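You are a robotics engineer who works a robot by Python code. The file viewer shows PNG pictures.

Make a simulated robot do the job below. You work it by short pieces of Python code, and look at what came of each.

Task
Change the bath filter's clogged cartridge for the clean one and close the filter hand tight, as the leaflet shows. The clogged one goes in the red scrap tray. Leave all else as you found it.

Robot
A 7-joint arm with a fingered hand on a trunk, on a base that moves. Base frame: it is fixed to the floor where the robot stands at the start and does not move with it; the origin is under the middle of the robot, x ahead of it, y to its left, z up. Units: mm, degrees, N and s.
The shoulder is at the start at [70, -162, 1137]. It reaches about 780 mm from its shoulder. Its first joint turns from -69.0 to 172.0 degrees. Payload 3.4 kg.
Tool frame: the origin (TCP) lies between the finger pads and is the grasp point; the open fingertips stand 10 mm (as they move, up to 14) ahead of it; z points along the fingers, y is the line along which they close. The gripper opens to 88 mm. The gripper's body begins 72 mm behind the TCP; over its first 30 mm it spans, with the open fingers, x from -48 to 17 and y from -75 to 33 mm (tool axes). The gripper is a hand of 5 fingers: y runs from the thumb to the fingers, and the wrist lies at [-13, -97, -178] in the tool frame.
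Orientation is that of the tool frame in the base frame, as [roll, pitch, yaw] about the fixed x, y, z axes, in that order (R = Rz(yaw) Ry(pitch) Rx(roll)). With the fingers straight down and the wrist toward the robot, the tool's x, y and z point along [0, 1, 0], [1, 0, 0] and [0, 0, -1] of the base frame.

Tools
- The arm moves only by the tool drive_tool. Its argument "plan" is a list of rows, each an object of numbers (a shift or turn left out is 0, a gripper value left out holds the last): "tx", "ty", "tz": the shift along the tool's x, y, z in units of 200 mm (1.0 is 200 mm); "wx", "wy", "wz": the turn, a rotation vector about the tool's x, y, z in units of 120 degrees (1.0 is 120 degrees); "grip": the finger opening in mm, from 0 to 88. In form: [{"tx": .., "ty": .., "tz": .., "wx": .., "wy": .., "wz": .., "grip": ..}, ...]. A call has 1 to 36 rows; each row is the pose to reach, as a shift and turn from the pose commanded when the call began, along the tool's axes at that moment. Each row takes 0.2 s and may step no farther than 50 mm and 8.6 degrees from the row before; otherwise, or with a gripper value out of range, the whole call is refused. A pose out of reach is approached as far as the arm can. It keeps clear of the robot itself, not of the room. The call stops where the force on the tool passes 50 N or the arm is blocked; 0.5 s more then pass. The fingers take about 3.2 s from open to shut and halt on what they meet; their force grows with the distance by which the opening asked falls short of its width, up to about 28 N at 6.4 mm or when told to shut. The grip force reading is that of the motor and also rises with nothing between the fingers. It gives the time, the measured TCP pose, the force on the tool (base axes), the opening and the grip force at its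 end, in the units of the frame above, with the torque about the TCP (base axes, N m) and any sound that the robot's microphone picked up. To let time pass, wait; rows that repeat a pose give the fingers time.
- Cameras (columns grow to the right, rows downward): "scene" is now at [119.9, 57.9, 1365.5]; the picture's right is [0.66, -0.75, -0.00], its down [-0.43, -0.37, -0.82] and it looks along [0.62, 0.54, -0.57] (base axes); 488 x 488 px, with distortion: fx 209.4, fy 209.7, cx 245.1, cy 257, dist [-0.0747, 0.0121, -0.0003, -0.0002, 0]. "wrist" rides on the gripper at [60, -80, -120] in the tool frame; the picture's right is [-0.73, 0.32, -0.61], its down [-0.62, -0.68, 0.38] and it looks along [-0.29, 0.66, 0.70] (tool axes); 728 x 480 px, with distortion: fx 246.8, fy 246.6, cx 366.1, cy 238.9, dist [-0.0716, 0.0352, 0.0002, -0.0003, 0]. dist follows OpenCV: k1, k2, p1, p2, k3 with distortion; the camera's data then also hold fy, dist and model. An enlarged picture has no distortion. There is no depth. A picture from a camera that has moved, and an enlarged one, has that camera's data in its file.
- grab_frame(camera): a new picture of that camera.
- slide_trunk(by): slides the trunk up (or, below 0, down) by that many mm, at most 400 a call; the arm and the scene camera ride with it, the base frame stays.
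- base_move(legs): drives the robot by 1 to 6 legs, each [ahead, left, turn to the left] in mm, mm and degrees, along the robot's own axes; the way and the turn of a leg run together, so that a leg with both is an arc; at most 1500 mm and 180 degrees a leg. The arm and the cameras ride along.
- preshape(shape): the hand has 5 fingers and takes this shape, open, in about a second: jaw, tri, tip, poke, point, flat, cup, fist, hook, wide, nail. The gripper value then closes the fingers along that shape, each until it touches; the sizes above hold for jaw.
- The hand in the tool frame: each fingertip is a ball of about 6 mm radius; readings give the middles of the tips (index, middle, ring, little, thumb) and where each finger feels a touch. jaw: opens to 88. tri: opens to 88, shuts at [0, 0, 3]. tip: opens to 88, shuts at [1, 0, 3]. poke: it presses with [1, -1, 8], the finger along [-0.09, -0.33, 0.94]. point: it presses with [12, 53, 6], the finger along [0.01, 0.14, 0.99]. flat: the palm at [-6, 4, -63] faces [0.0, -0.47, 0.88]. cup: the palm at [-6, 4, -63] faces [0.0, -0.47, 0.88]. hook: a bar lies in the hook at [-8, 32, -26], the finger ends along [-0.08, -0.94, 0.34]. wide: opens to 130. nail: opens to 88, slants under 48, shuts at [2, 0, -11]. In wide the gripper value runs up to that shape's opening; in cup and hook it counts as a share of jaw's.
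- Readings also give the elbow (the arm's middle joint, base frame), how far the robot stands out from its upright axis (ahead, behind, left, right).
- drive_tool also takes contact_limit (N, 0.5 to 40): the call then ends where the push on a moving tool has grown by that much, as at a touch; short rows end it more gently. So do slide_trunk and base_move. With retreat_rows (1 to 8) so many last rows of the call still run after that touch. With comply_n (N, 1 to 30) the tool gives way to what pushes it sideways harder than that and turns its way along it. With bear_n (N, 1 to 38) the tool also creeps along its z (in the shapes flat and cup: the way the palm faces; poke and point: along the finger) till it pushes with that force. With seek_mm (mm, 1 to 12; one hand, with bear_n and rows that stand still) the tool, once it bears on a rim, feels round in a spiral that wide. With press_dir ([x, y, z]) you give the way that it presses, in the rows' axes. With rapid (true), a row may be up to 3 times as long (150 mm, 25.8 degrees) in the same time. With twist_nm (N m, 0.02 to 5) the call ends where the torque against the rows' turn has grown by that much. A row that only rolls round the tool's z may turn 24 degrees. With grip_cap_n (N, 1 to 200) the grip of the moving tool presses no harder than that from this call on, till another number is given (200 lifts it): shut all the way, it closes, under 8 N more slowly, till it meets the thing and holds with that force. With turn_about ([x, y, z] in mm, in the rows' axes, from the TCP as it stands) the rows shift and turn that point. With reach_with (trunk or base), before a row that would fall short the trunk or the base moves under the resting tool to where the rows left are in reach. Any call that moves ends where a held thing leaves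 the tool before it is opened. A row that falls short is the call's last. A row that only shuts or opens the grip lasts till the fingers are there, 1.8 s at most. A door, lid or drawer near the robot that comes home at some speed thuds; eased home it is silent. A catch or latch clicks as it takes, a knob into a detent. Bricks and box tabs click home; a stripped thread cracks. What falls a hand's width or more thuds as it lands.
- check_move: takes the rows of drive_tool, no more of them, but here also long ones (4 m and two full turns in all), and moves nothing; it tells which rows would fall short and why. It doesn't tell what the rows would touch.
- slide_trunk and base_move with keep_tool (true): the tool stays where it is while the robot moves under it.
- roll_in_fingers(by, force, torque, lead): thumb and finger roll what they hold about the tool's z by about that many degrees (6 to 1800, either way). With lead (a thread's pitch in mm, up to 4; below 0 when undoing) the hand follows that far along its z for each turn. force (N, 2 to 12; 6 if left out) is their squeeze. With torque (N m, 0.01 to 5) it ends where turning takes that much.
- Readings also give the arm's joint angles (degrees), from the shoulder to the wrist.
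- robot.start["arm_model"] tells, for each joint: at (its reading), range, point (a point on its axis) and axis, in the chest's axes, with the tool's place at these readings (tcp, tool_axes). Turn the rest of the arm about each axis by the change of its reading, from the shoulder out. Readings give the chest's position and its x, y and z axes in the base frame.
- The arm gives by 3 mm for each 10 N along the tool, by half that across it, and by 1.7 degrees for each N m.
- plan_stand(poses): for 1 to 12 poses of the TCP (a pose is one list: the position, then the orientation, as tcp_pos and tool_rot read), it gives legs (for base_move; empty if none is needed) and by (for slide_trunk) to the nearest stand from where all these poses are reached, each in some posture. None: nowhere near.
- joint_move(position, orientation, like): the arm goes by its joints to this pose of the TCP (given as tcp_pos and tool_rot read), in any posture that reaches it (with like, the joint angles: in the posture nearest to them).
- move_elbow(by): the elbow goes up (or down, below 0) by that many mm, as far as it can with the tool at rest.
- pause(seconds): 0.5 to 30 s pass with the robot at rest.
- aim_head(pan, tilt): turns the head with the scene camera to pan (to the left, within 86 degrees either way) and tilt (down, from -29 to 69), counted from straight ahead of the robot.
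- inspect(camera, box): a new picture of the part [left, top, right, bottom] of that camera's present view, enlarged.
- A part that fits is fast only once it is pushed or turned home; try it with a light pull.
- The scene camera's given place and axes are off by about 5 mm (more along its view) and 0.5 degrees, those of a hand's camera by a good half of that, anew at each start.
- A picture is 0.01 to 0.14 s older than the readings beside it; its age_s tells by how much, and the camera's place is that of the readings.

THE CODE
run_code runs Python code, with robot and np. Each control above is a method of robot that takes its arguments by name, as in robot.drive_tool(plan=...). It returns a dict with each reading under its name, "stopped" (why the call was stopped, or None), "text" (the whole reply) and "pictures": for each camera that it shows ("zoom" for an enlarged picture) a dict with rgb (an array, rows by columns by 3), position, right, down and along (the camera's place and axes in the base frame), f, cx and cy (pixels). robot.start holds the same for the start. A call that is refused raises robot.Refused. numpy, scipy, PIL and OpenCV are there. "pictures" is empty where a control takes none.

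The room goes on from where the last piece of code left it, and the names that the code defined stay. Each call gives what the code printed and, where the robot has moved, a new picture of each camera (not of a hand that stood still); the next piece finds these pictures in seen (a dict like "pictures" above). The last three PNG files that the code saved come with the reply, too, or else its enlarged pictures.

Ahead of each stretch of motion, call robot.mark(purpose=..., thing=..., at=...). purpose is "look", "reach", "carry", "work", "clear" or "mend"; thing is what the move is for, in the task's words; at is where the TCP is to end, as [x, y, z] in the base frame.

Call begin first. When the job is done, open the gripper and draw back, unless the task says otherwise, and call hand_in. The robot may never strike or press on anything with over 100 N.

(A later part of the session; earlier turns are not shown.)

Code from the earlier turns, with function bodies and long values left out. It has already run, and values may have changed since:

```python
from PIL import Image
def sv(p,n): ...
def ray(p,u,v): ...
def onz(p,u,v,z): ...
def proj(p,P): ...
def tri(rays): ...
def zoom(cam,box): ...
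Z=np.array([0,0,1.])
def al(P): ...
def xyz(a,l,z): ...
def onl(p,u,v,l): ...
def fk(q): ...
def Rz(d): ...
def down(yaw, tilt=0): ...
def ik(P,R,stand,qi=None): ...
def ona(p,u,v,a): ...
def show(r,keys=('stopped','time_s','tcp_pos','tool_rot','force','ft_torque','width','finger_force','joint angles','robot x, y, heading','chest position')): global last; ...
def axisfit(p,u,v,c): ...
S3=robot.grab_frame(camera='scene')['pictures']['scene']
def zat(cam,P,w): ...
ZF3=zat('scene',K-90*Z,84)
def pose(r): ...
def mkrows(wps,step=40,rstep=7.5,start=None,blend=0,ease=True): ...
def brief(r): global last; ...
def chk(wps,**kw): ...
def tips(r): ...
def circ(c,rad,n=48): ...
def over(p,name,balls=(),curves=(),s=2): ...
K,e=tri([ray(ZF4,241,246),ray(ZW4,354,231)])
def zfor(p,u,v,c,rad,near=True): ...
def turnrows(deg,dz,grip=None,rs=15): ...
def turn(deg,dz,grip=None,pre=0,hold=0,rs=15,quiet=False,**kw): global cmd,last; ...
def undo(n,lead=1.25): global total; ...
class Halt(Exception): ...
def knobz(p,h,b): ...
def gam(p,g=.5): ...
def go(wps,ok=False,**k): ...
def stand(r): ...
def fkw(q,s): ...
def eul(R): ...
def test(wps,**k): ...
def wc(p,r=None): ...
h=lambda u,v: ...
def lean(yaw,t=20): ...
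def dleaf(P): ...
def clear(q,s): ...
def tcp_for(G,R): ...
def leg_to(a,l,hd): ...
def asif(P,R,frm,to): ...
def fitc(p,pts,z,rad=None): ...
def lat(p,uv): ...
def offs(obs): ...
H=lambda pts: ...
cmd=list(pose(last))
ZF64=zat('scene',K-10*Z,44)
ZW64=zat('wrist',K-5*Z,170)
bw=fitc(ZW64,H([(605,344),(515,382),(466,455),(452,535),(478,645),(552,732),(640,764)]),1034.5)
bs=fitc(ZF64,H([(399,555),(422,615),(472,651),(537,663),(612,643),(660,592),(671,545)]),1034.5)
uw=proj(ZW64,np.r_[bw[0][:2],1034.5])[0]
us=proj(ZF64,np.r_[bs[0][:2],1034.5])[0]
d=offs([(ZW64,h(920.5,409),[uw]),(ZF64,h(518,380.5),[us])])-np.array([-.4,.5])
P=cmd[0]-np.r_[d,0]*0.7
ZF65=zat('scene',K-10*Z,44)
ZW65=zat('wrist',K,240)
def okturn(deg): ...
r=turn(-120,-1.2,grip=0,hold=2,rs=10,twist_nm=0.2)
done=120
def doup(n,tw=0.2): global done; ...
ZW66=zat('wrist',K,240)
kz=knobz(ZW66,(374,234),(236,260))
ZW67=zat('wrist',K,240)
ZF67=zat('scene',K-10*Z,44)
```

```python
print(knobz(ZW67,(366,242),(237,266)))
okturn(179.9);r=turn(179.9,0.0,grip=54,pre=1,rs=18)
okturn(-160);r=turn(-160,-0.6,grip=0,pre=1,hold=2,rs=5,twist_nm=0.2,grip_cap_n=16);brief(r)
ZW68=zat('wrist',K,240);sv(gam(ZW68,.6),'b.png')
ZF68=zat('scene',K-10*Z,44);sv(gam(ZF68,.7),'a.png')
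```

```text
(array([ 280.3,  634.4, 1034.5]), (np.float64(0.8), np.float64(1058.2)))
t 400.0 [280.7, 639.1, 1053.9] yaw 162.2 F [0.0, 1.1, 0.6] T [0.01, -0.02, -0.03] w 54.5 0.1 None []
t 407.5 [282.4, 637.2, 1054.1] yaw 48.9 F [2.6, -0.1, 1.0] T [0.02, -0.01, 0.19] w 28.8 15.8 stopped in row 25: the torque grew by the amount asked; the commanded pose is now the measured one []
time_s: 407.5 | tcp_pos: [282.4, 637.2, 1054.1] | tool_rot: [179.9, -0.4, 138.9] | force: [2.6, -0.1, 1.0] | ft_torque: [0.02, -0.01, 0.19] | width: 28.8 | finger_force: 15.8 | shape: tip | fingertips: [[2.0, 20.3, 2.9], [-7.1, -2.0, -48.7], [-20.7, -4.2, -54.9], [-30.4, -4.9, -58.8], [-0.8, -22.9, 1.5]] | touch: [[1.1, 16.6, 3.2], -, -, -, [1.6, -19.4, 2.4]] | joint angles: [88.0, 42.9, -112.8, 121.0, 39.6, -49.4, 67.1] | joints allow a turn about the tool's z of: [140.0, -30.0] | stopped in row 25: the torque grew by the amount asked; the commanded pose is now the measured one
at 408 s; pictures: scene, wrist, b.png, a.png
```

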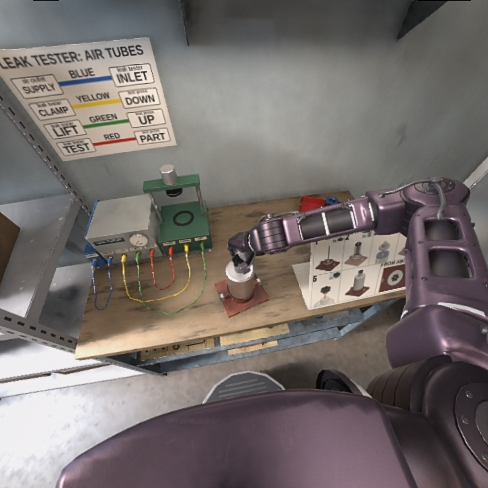

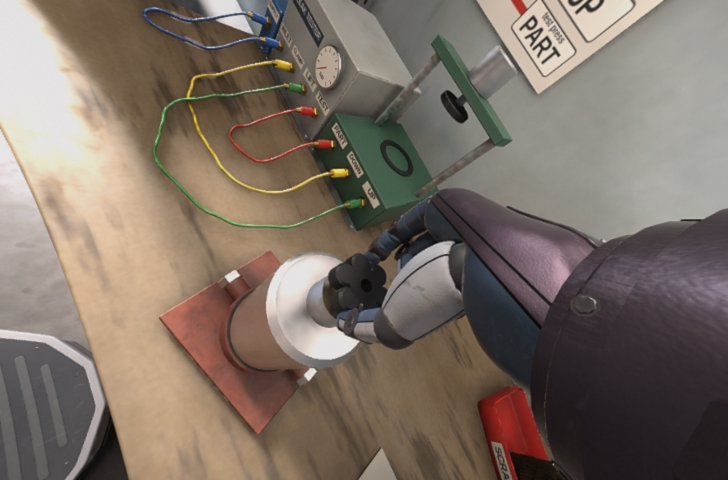

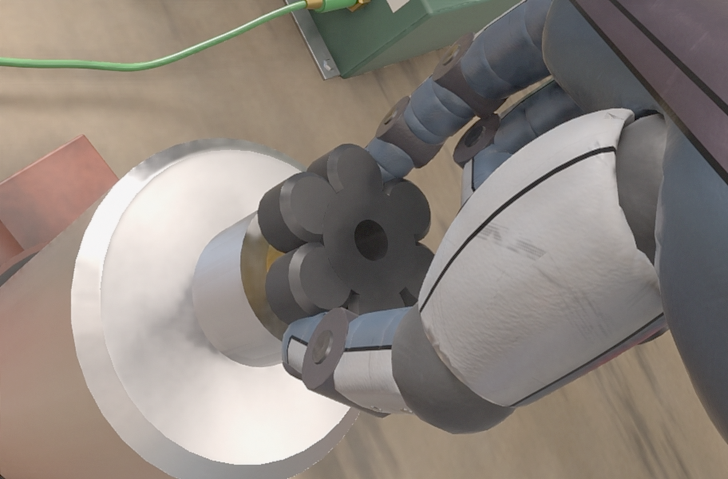

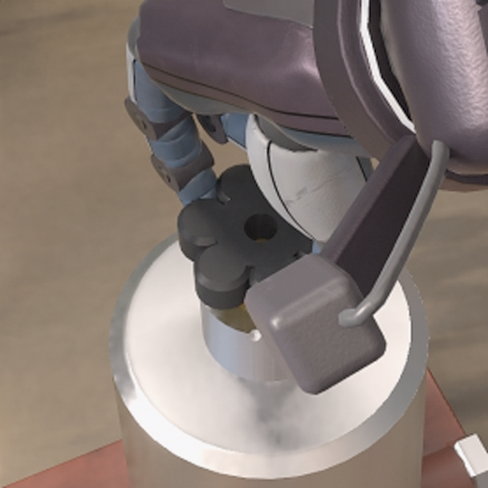

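```python
def kang(p,c,pts,z=1058):
    c=onz(p,*c,z);a=np.array([np.degrees(np.arctan2(*(onz(p,u,v,z)-c)[1::-1])) for u,v in pts]);return np.degrees(np.angle(np.exp(1j*np.radians(a*6)).mean()))/6%60
for i in range(2):
    r=turn(-5,0,grip=0,hold=2,rs=2,twist_nm=0.3,grip_cap_n=20);print(r['fingertips'][0],r['fingertips'][4],r.get('touch'))
    if r['stopped'] or r['ft_torque'][2]>0.45:break
ZW69=zat('wrist',K,240);sv(gam(ZW69,.6),'b.png')
ZF69=zat('scene',K-10*Z,44);sv(gam(ZF69,.7),'a.png')
```

```text
t 408.9 [282.3, 637.4, 1054.1] yaw 44.3 F [2.59, -0.9, -0.14] T [0.01, 0.01, 0.35] w 27.0 20.1 None []
[-1.7, 17.9, 2.4] [1.4, -23.5, 1.8] [[-0.4, 16.7, 3.3], None, None, None, [2.8, -20.1, 2.4]]
t 410.2 [282.5, 636.7, 1054.2] yaw 39.4 F [2.71, -1.14, -0.54] T [0.04, -0.02, 0.42] w 27.2 19.8 None []
[1.3, 20.6, 3.1] [-0.2, -22.2, 2.0] [[0.0, 17.1, 3.1], None, None, None, [3.1, -19.2, 2.1]]
at 410 s; pictures: scene, wrist, b.png, a.png
```

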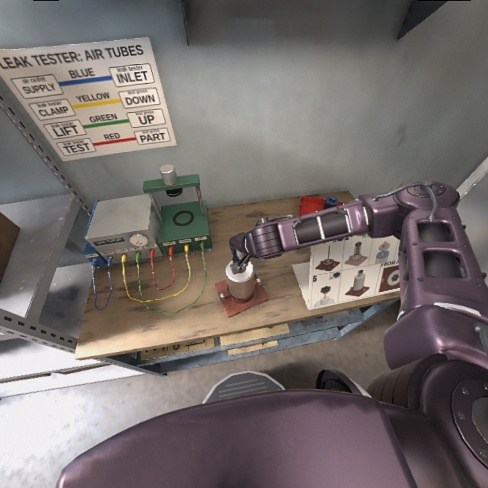

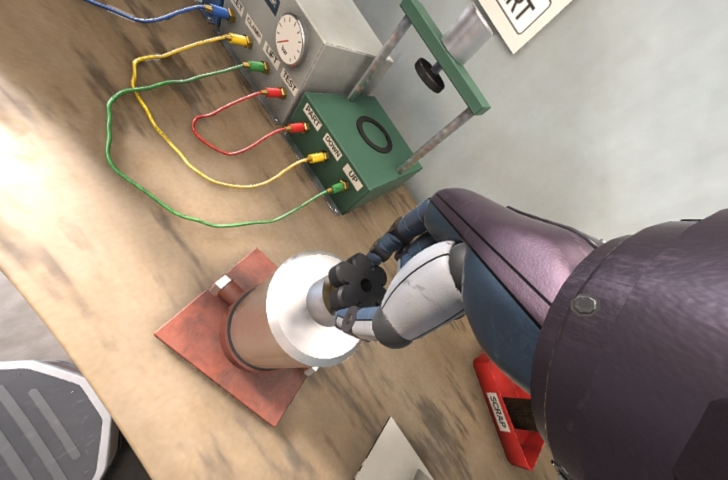

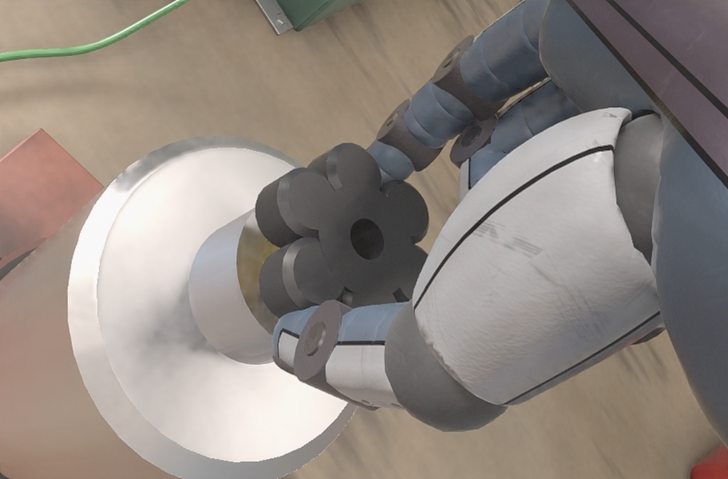

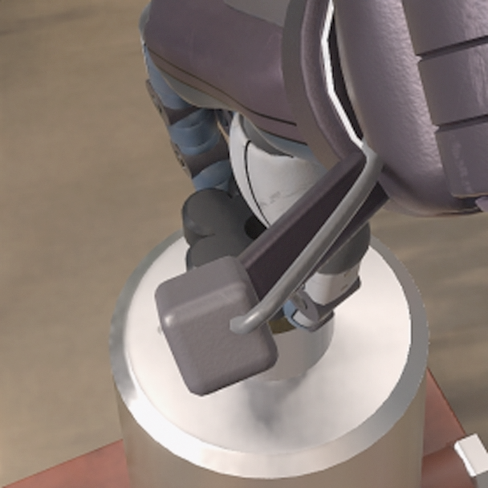

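```python
for i in range(2):
    r=turn(-5,0,grip=0,hold=2,rs=2,twist_nm=0.22,grip_cap_n=25);print(r['fingertips'][0],r['fingertips'][4],r.get('touch'))
    if r['stopped'] or r['ft_torque'][2]>0.55 or r['ft_torque'][2]<0.4:break
print(r['text'])
ZW70=zat('wrist',K,240);sv(gam(ZW70,.6),'b.png')
```

```text
t 411.5 [281.9, 637.4, 1054.0] yaw 34.8 F [2.8, -0.21, -0.41] T [0.05, -0.01, 0.44] w 25.0 25.0 None []
[0.0, 18.9, 3.2] [-0.7, -21.5, 2.2] [[-0.3, 17.3, 2.9], None, None, None, [1.2, -18.8, 2.1]]
t 412.8 [280.2, 637.5, 1053.9] yaw 29.8 F [2.31, 0.73, 0.23] T [0.02, -0.01, 0.54] w 24.8 24.7 None []
[0.6, 19.2, 3.1] [-0.7, -21.5, 2.2] [[0.3, 18.0, 3.5], None, None, None, [-0.2, -19.2, 1.6]]
time_s: 412.8
tcp_pos: [280.2, 637.5, 1053.9]
tool_rot: [-180.0, -0.6, 119.8]
force: [2.4, 0.7, -0.2]
mean force: [2.31, 0.73, 0.23]
ft_torque: [0.02, -0.01, 0.54]
width: 24.8
finger_force: 24.7
shape: tip
fingertips: [[0.6, 19.2, 3.1], [-7.1, -2.0, -48.7], [-20.7, -4.2, -54.9], [-30.4, -4.9, -58.8], [-0.7, -21.5, 2.2]]
touch: [[0.3, 18.0, 3.5], -, -, -, [-0.2, -19.2, 1.6]]
joint angles: [83.2, 39.7, -107.6, 123.6, 34.7, -67.7, 86.2]
elbow: [232.2, 330.8, 1309.7]
joints allow a turn about the tool's z of: [120.0, -50.0]
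trunk travel left (down, up): [-833.0, 107.0]
robot x, y, heading: [-169.1, 561.6, 16.3]
stands out: [495.0, 261.0, 261.0, 407.0]
chest position: [-168.5, 561.2, 1346.4]
chest axes: [[0.9605, 0.2783, -0.0015], [-0.2783, 0.9605, 0.0014], [0.0019, -0.001, 1.0]]
head pan, tilt: [-10.1, 54.9]
at 413 s; pictures: scene, wrist, b.png
```

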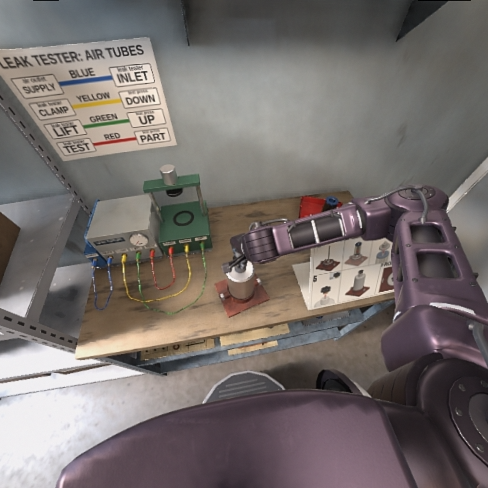

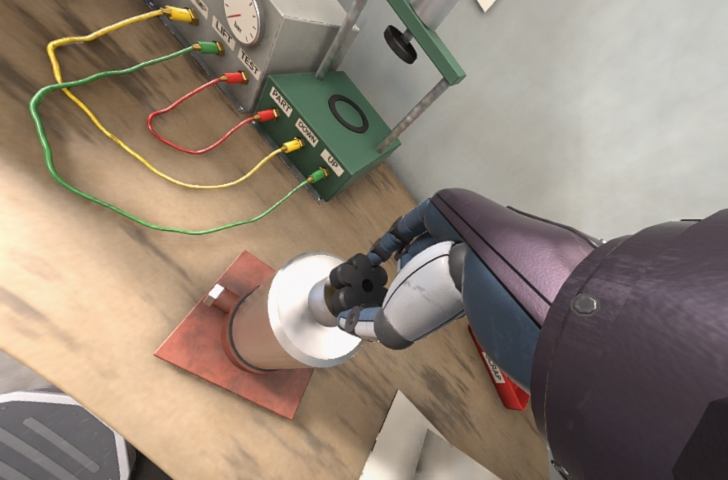

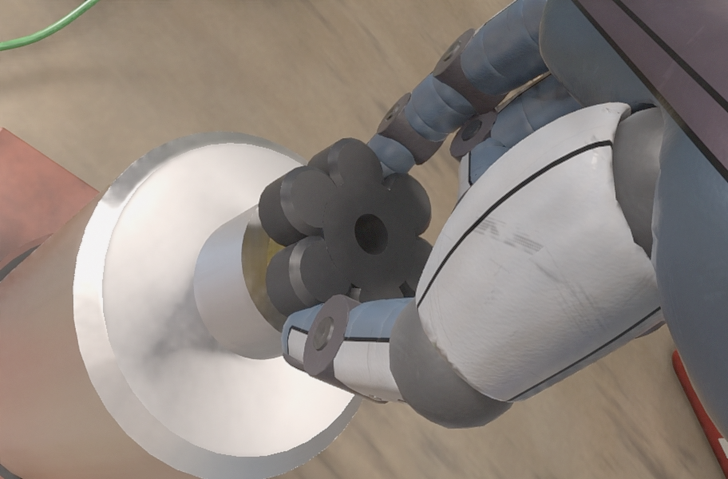

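```python
r=turn(-6,0,grip=0,hold=2,rs=2,twist_nm=0.2);brief(r)
ZW71=zat('wrist',K,240);sv(gam(ZW71,.6),'b.png')
```

```text
t 414.1 [280.3, 637.6, 1053.9] yaw 23.7 F [3.01, -0.45, 0.22] T [0.03, -0.01, 0.64] w 25.0 25.2 None []
time_s: 414.1 | tcp_pos: [280.3, 637.6, 1053.9] | tool_rot: [179.9, -0.3, 113.7] | force: [2.1, -0.3, -0.2] | mean force: [3.01, -0.45, 0.22] | ft_torque: [0.03, -0.01, 0.64] | width: 25.0 | finger_force: 25.2 | shape: tip | fingertips: [[0.6, 19.2, 3.1], [-7.1, -2.0, -48.7], [-20.7, -4.2, -54.9], [-30.4, -4.9, -58.8], [-2.4, -21.9, 1.8]] | touch: [[-0.2, 16.7, 3.2], -, -, -, [0.3, -19.6, 2.5]] | joint angles: [84.2, 37.4, -109.1, 123.8, 34.2, -72.4, 93.8] | joints allow a turn about the tool's z of: [110.0, -50.0]
at 414 s; pictures: scene, wrist, b.png
```

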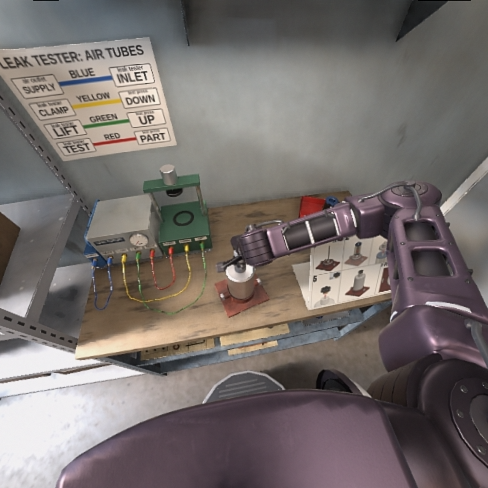

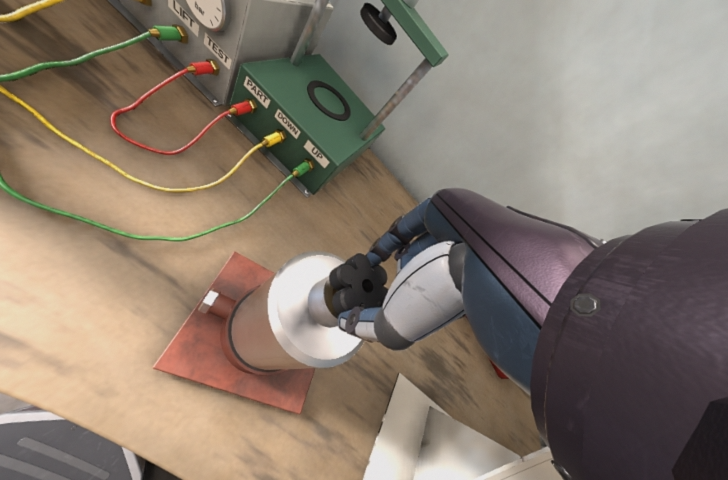

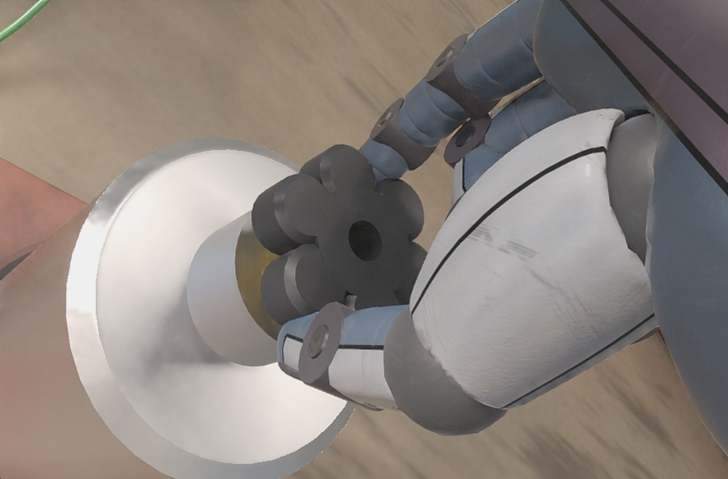

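```python
cmd=list(pose(last));P=cmd[0].copy();E=xyz(400,420,1230)
robot.mark(purpose='clear',thing='bath filter knob',at=list(E))
r=go([(P,None,62)])
r=go([(P+70*Z,None,88),(E,down(40),88)],blend=25,step=28)
ZF72=zat('scene',K-90*Z,84)
Image.fromarray(np.hstack([ZF3['rgb'],ZF72['rgb']])).resize((1464,732),Image.BICUBIC).save('a.png')
sv(zoom('scene',[285,180,365,260]),'b.png')
S9=robot.grab_frame(camera='scene')['pictures']['scene']
Image.fromarray(np.vstack([S3['rgb'][150:380,60:450],S9['rgb'][150:380,60:450]])).resize((780,920),Image.BICUBIC).save('c.png')
```

```text
time_s: 415.6 | tcp_pos: [281.5, 637.0, 1054.2] | tool_rot: [180.0, -0.4, 112.7] | force: [0.0, -0.8, -0.2] | mean force: [0.57, 0.14, -0.49] | ft_torque: [-0.01, 0.01, -0.01] | width: 65.4 | finger_force: 0.1 | shape: tip | fingertips: [[0.5, 37.1, 4.7], [-7.3, -3.3, -40.5], [-21.5, -6.2, -48.4], [-32.1, -6.3, -54.2], [-0.2, -37.8, 2.8]] | joint angles: [84.1, 37.1, -108.9, 123.8, 34.4, -73.3, 94.6] | joints allow a turn about the tool's z of: [110.0, -50.0]
err [ 1.2 -0.6  0.3]
time_s: 418.2 | tcp_pos: [259.4, 519.3, 1231.9] | tool_rot: [179.8, -0.1, 129.4] | force: [0.0, -0.8, 0.1] | ft_torque: [0.04, -0.02, 0.01] | width: 74.6 | finger_force: 0.1 | shape: tip | fingertips: [[0.0, 48.9, 2.2], [-7.3, -3.3, -40.5], [-21.3, -5.4, -46.2], [-30.9, -7.4, -51.4], [0.0, -50.0, 0.6]] | joint angles: [119.9, 69.2, -107.8, 138.5, 76.6, -63.7, 51.0] | joints allow a turn about the tool's z of: [120.0, -120.0]
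err [-2.1  1.6  1.9]
at 419 s; pictures: scene, wrist, a.png, b.png, c.png
```

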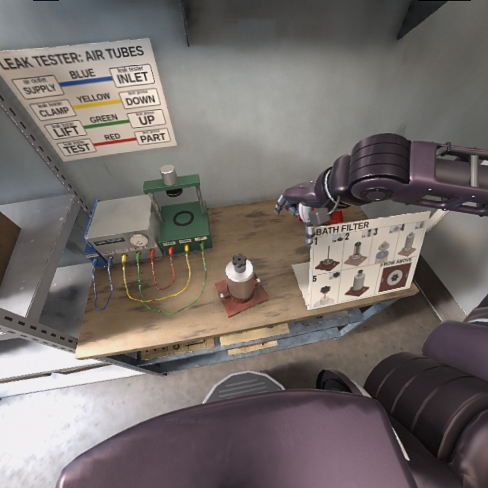

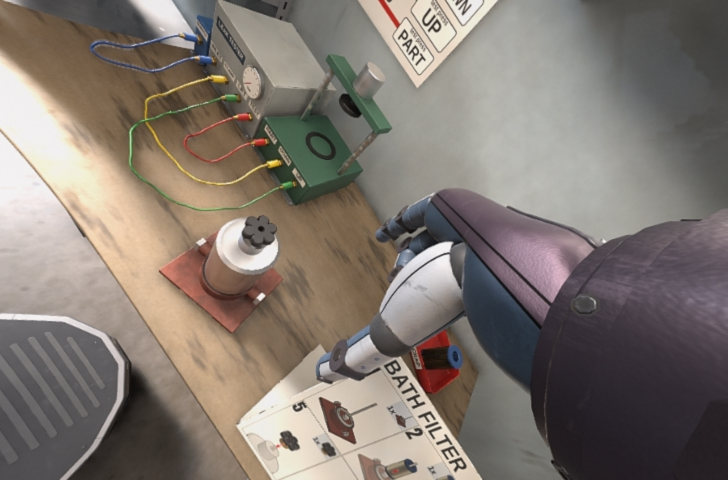

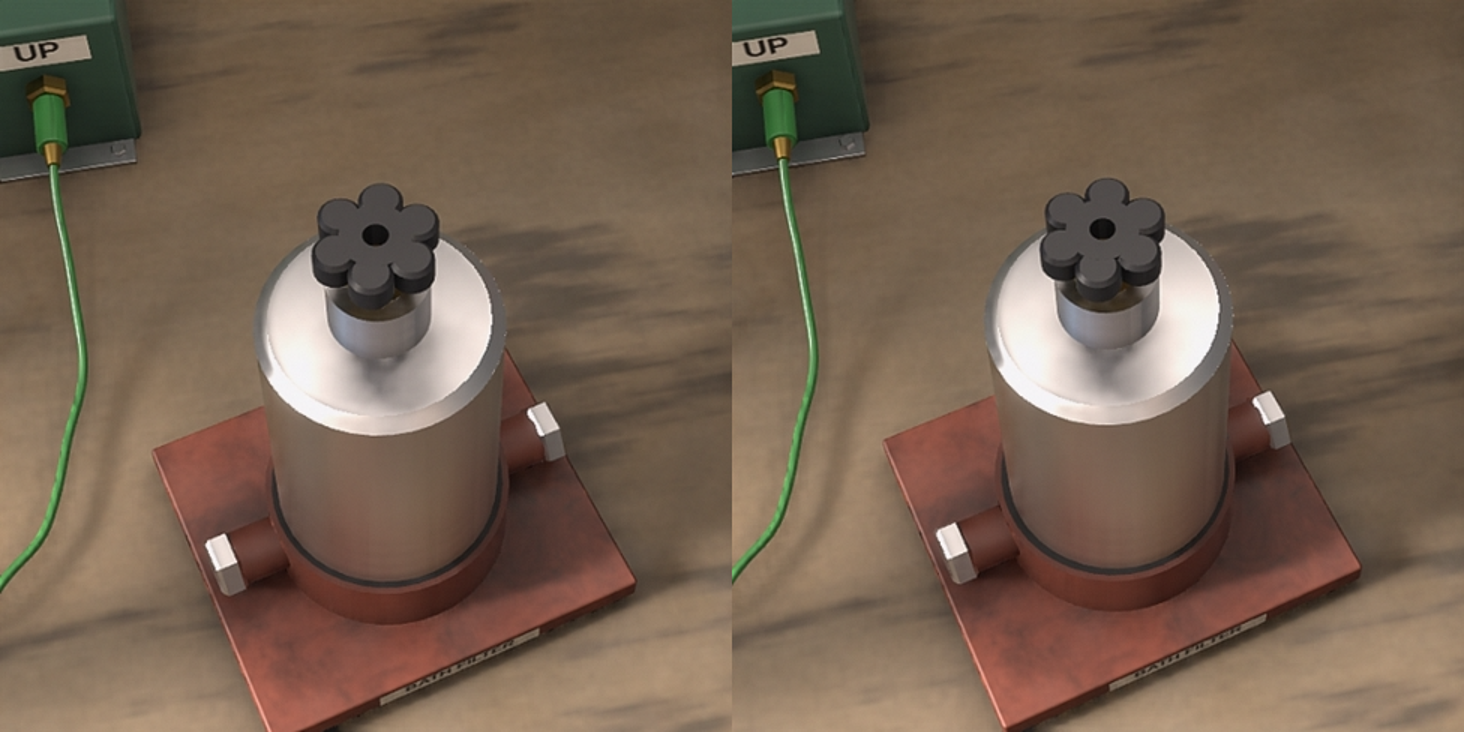

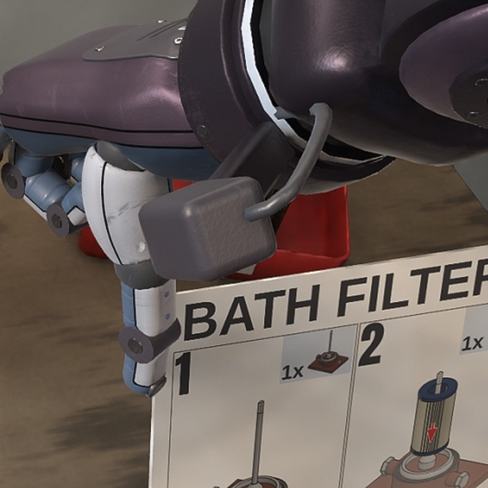

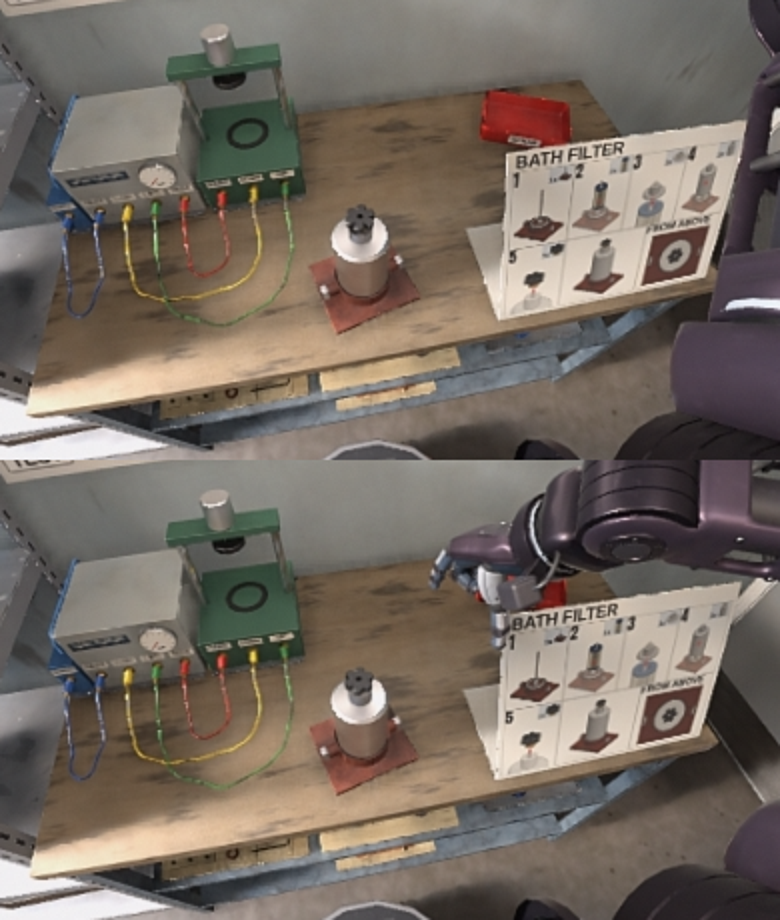

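Request:
hand_in()

```text
Handed in.
```

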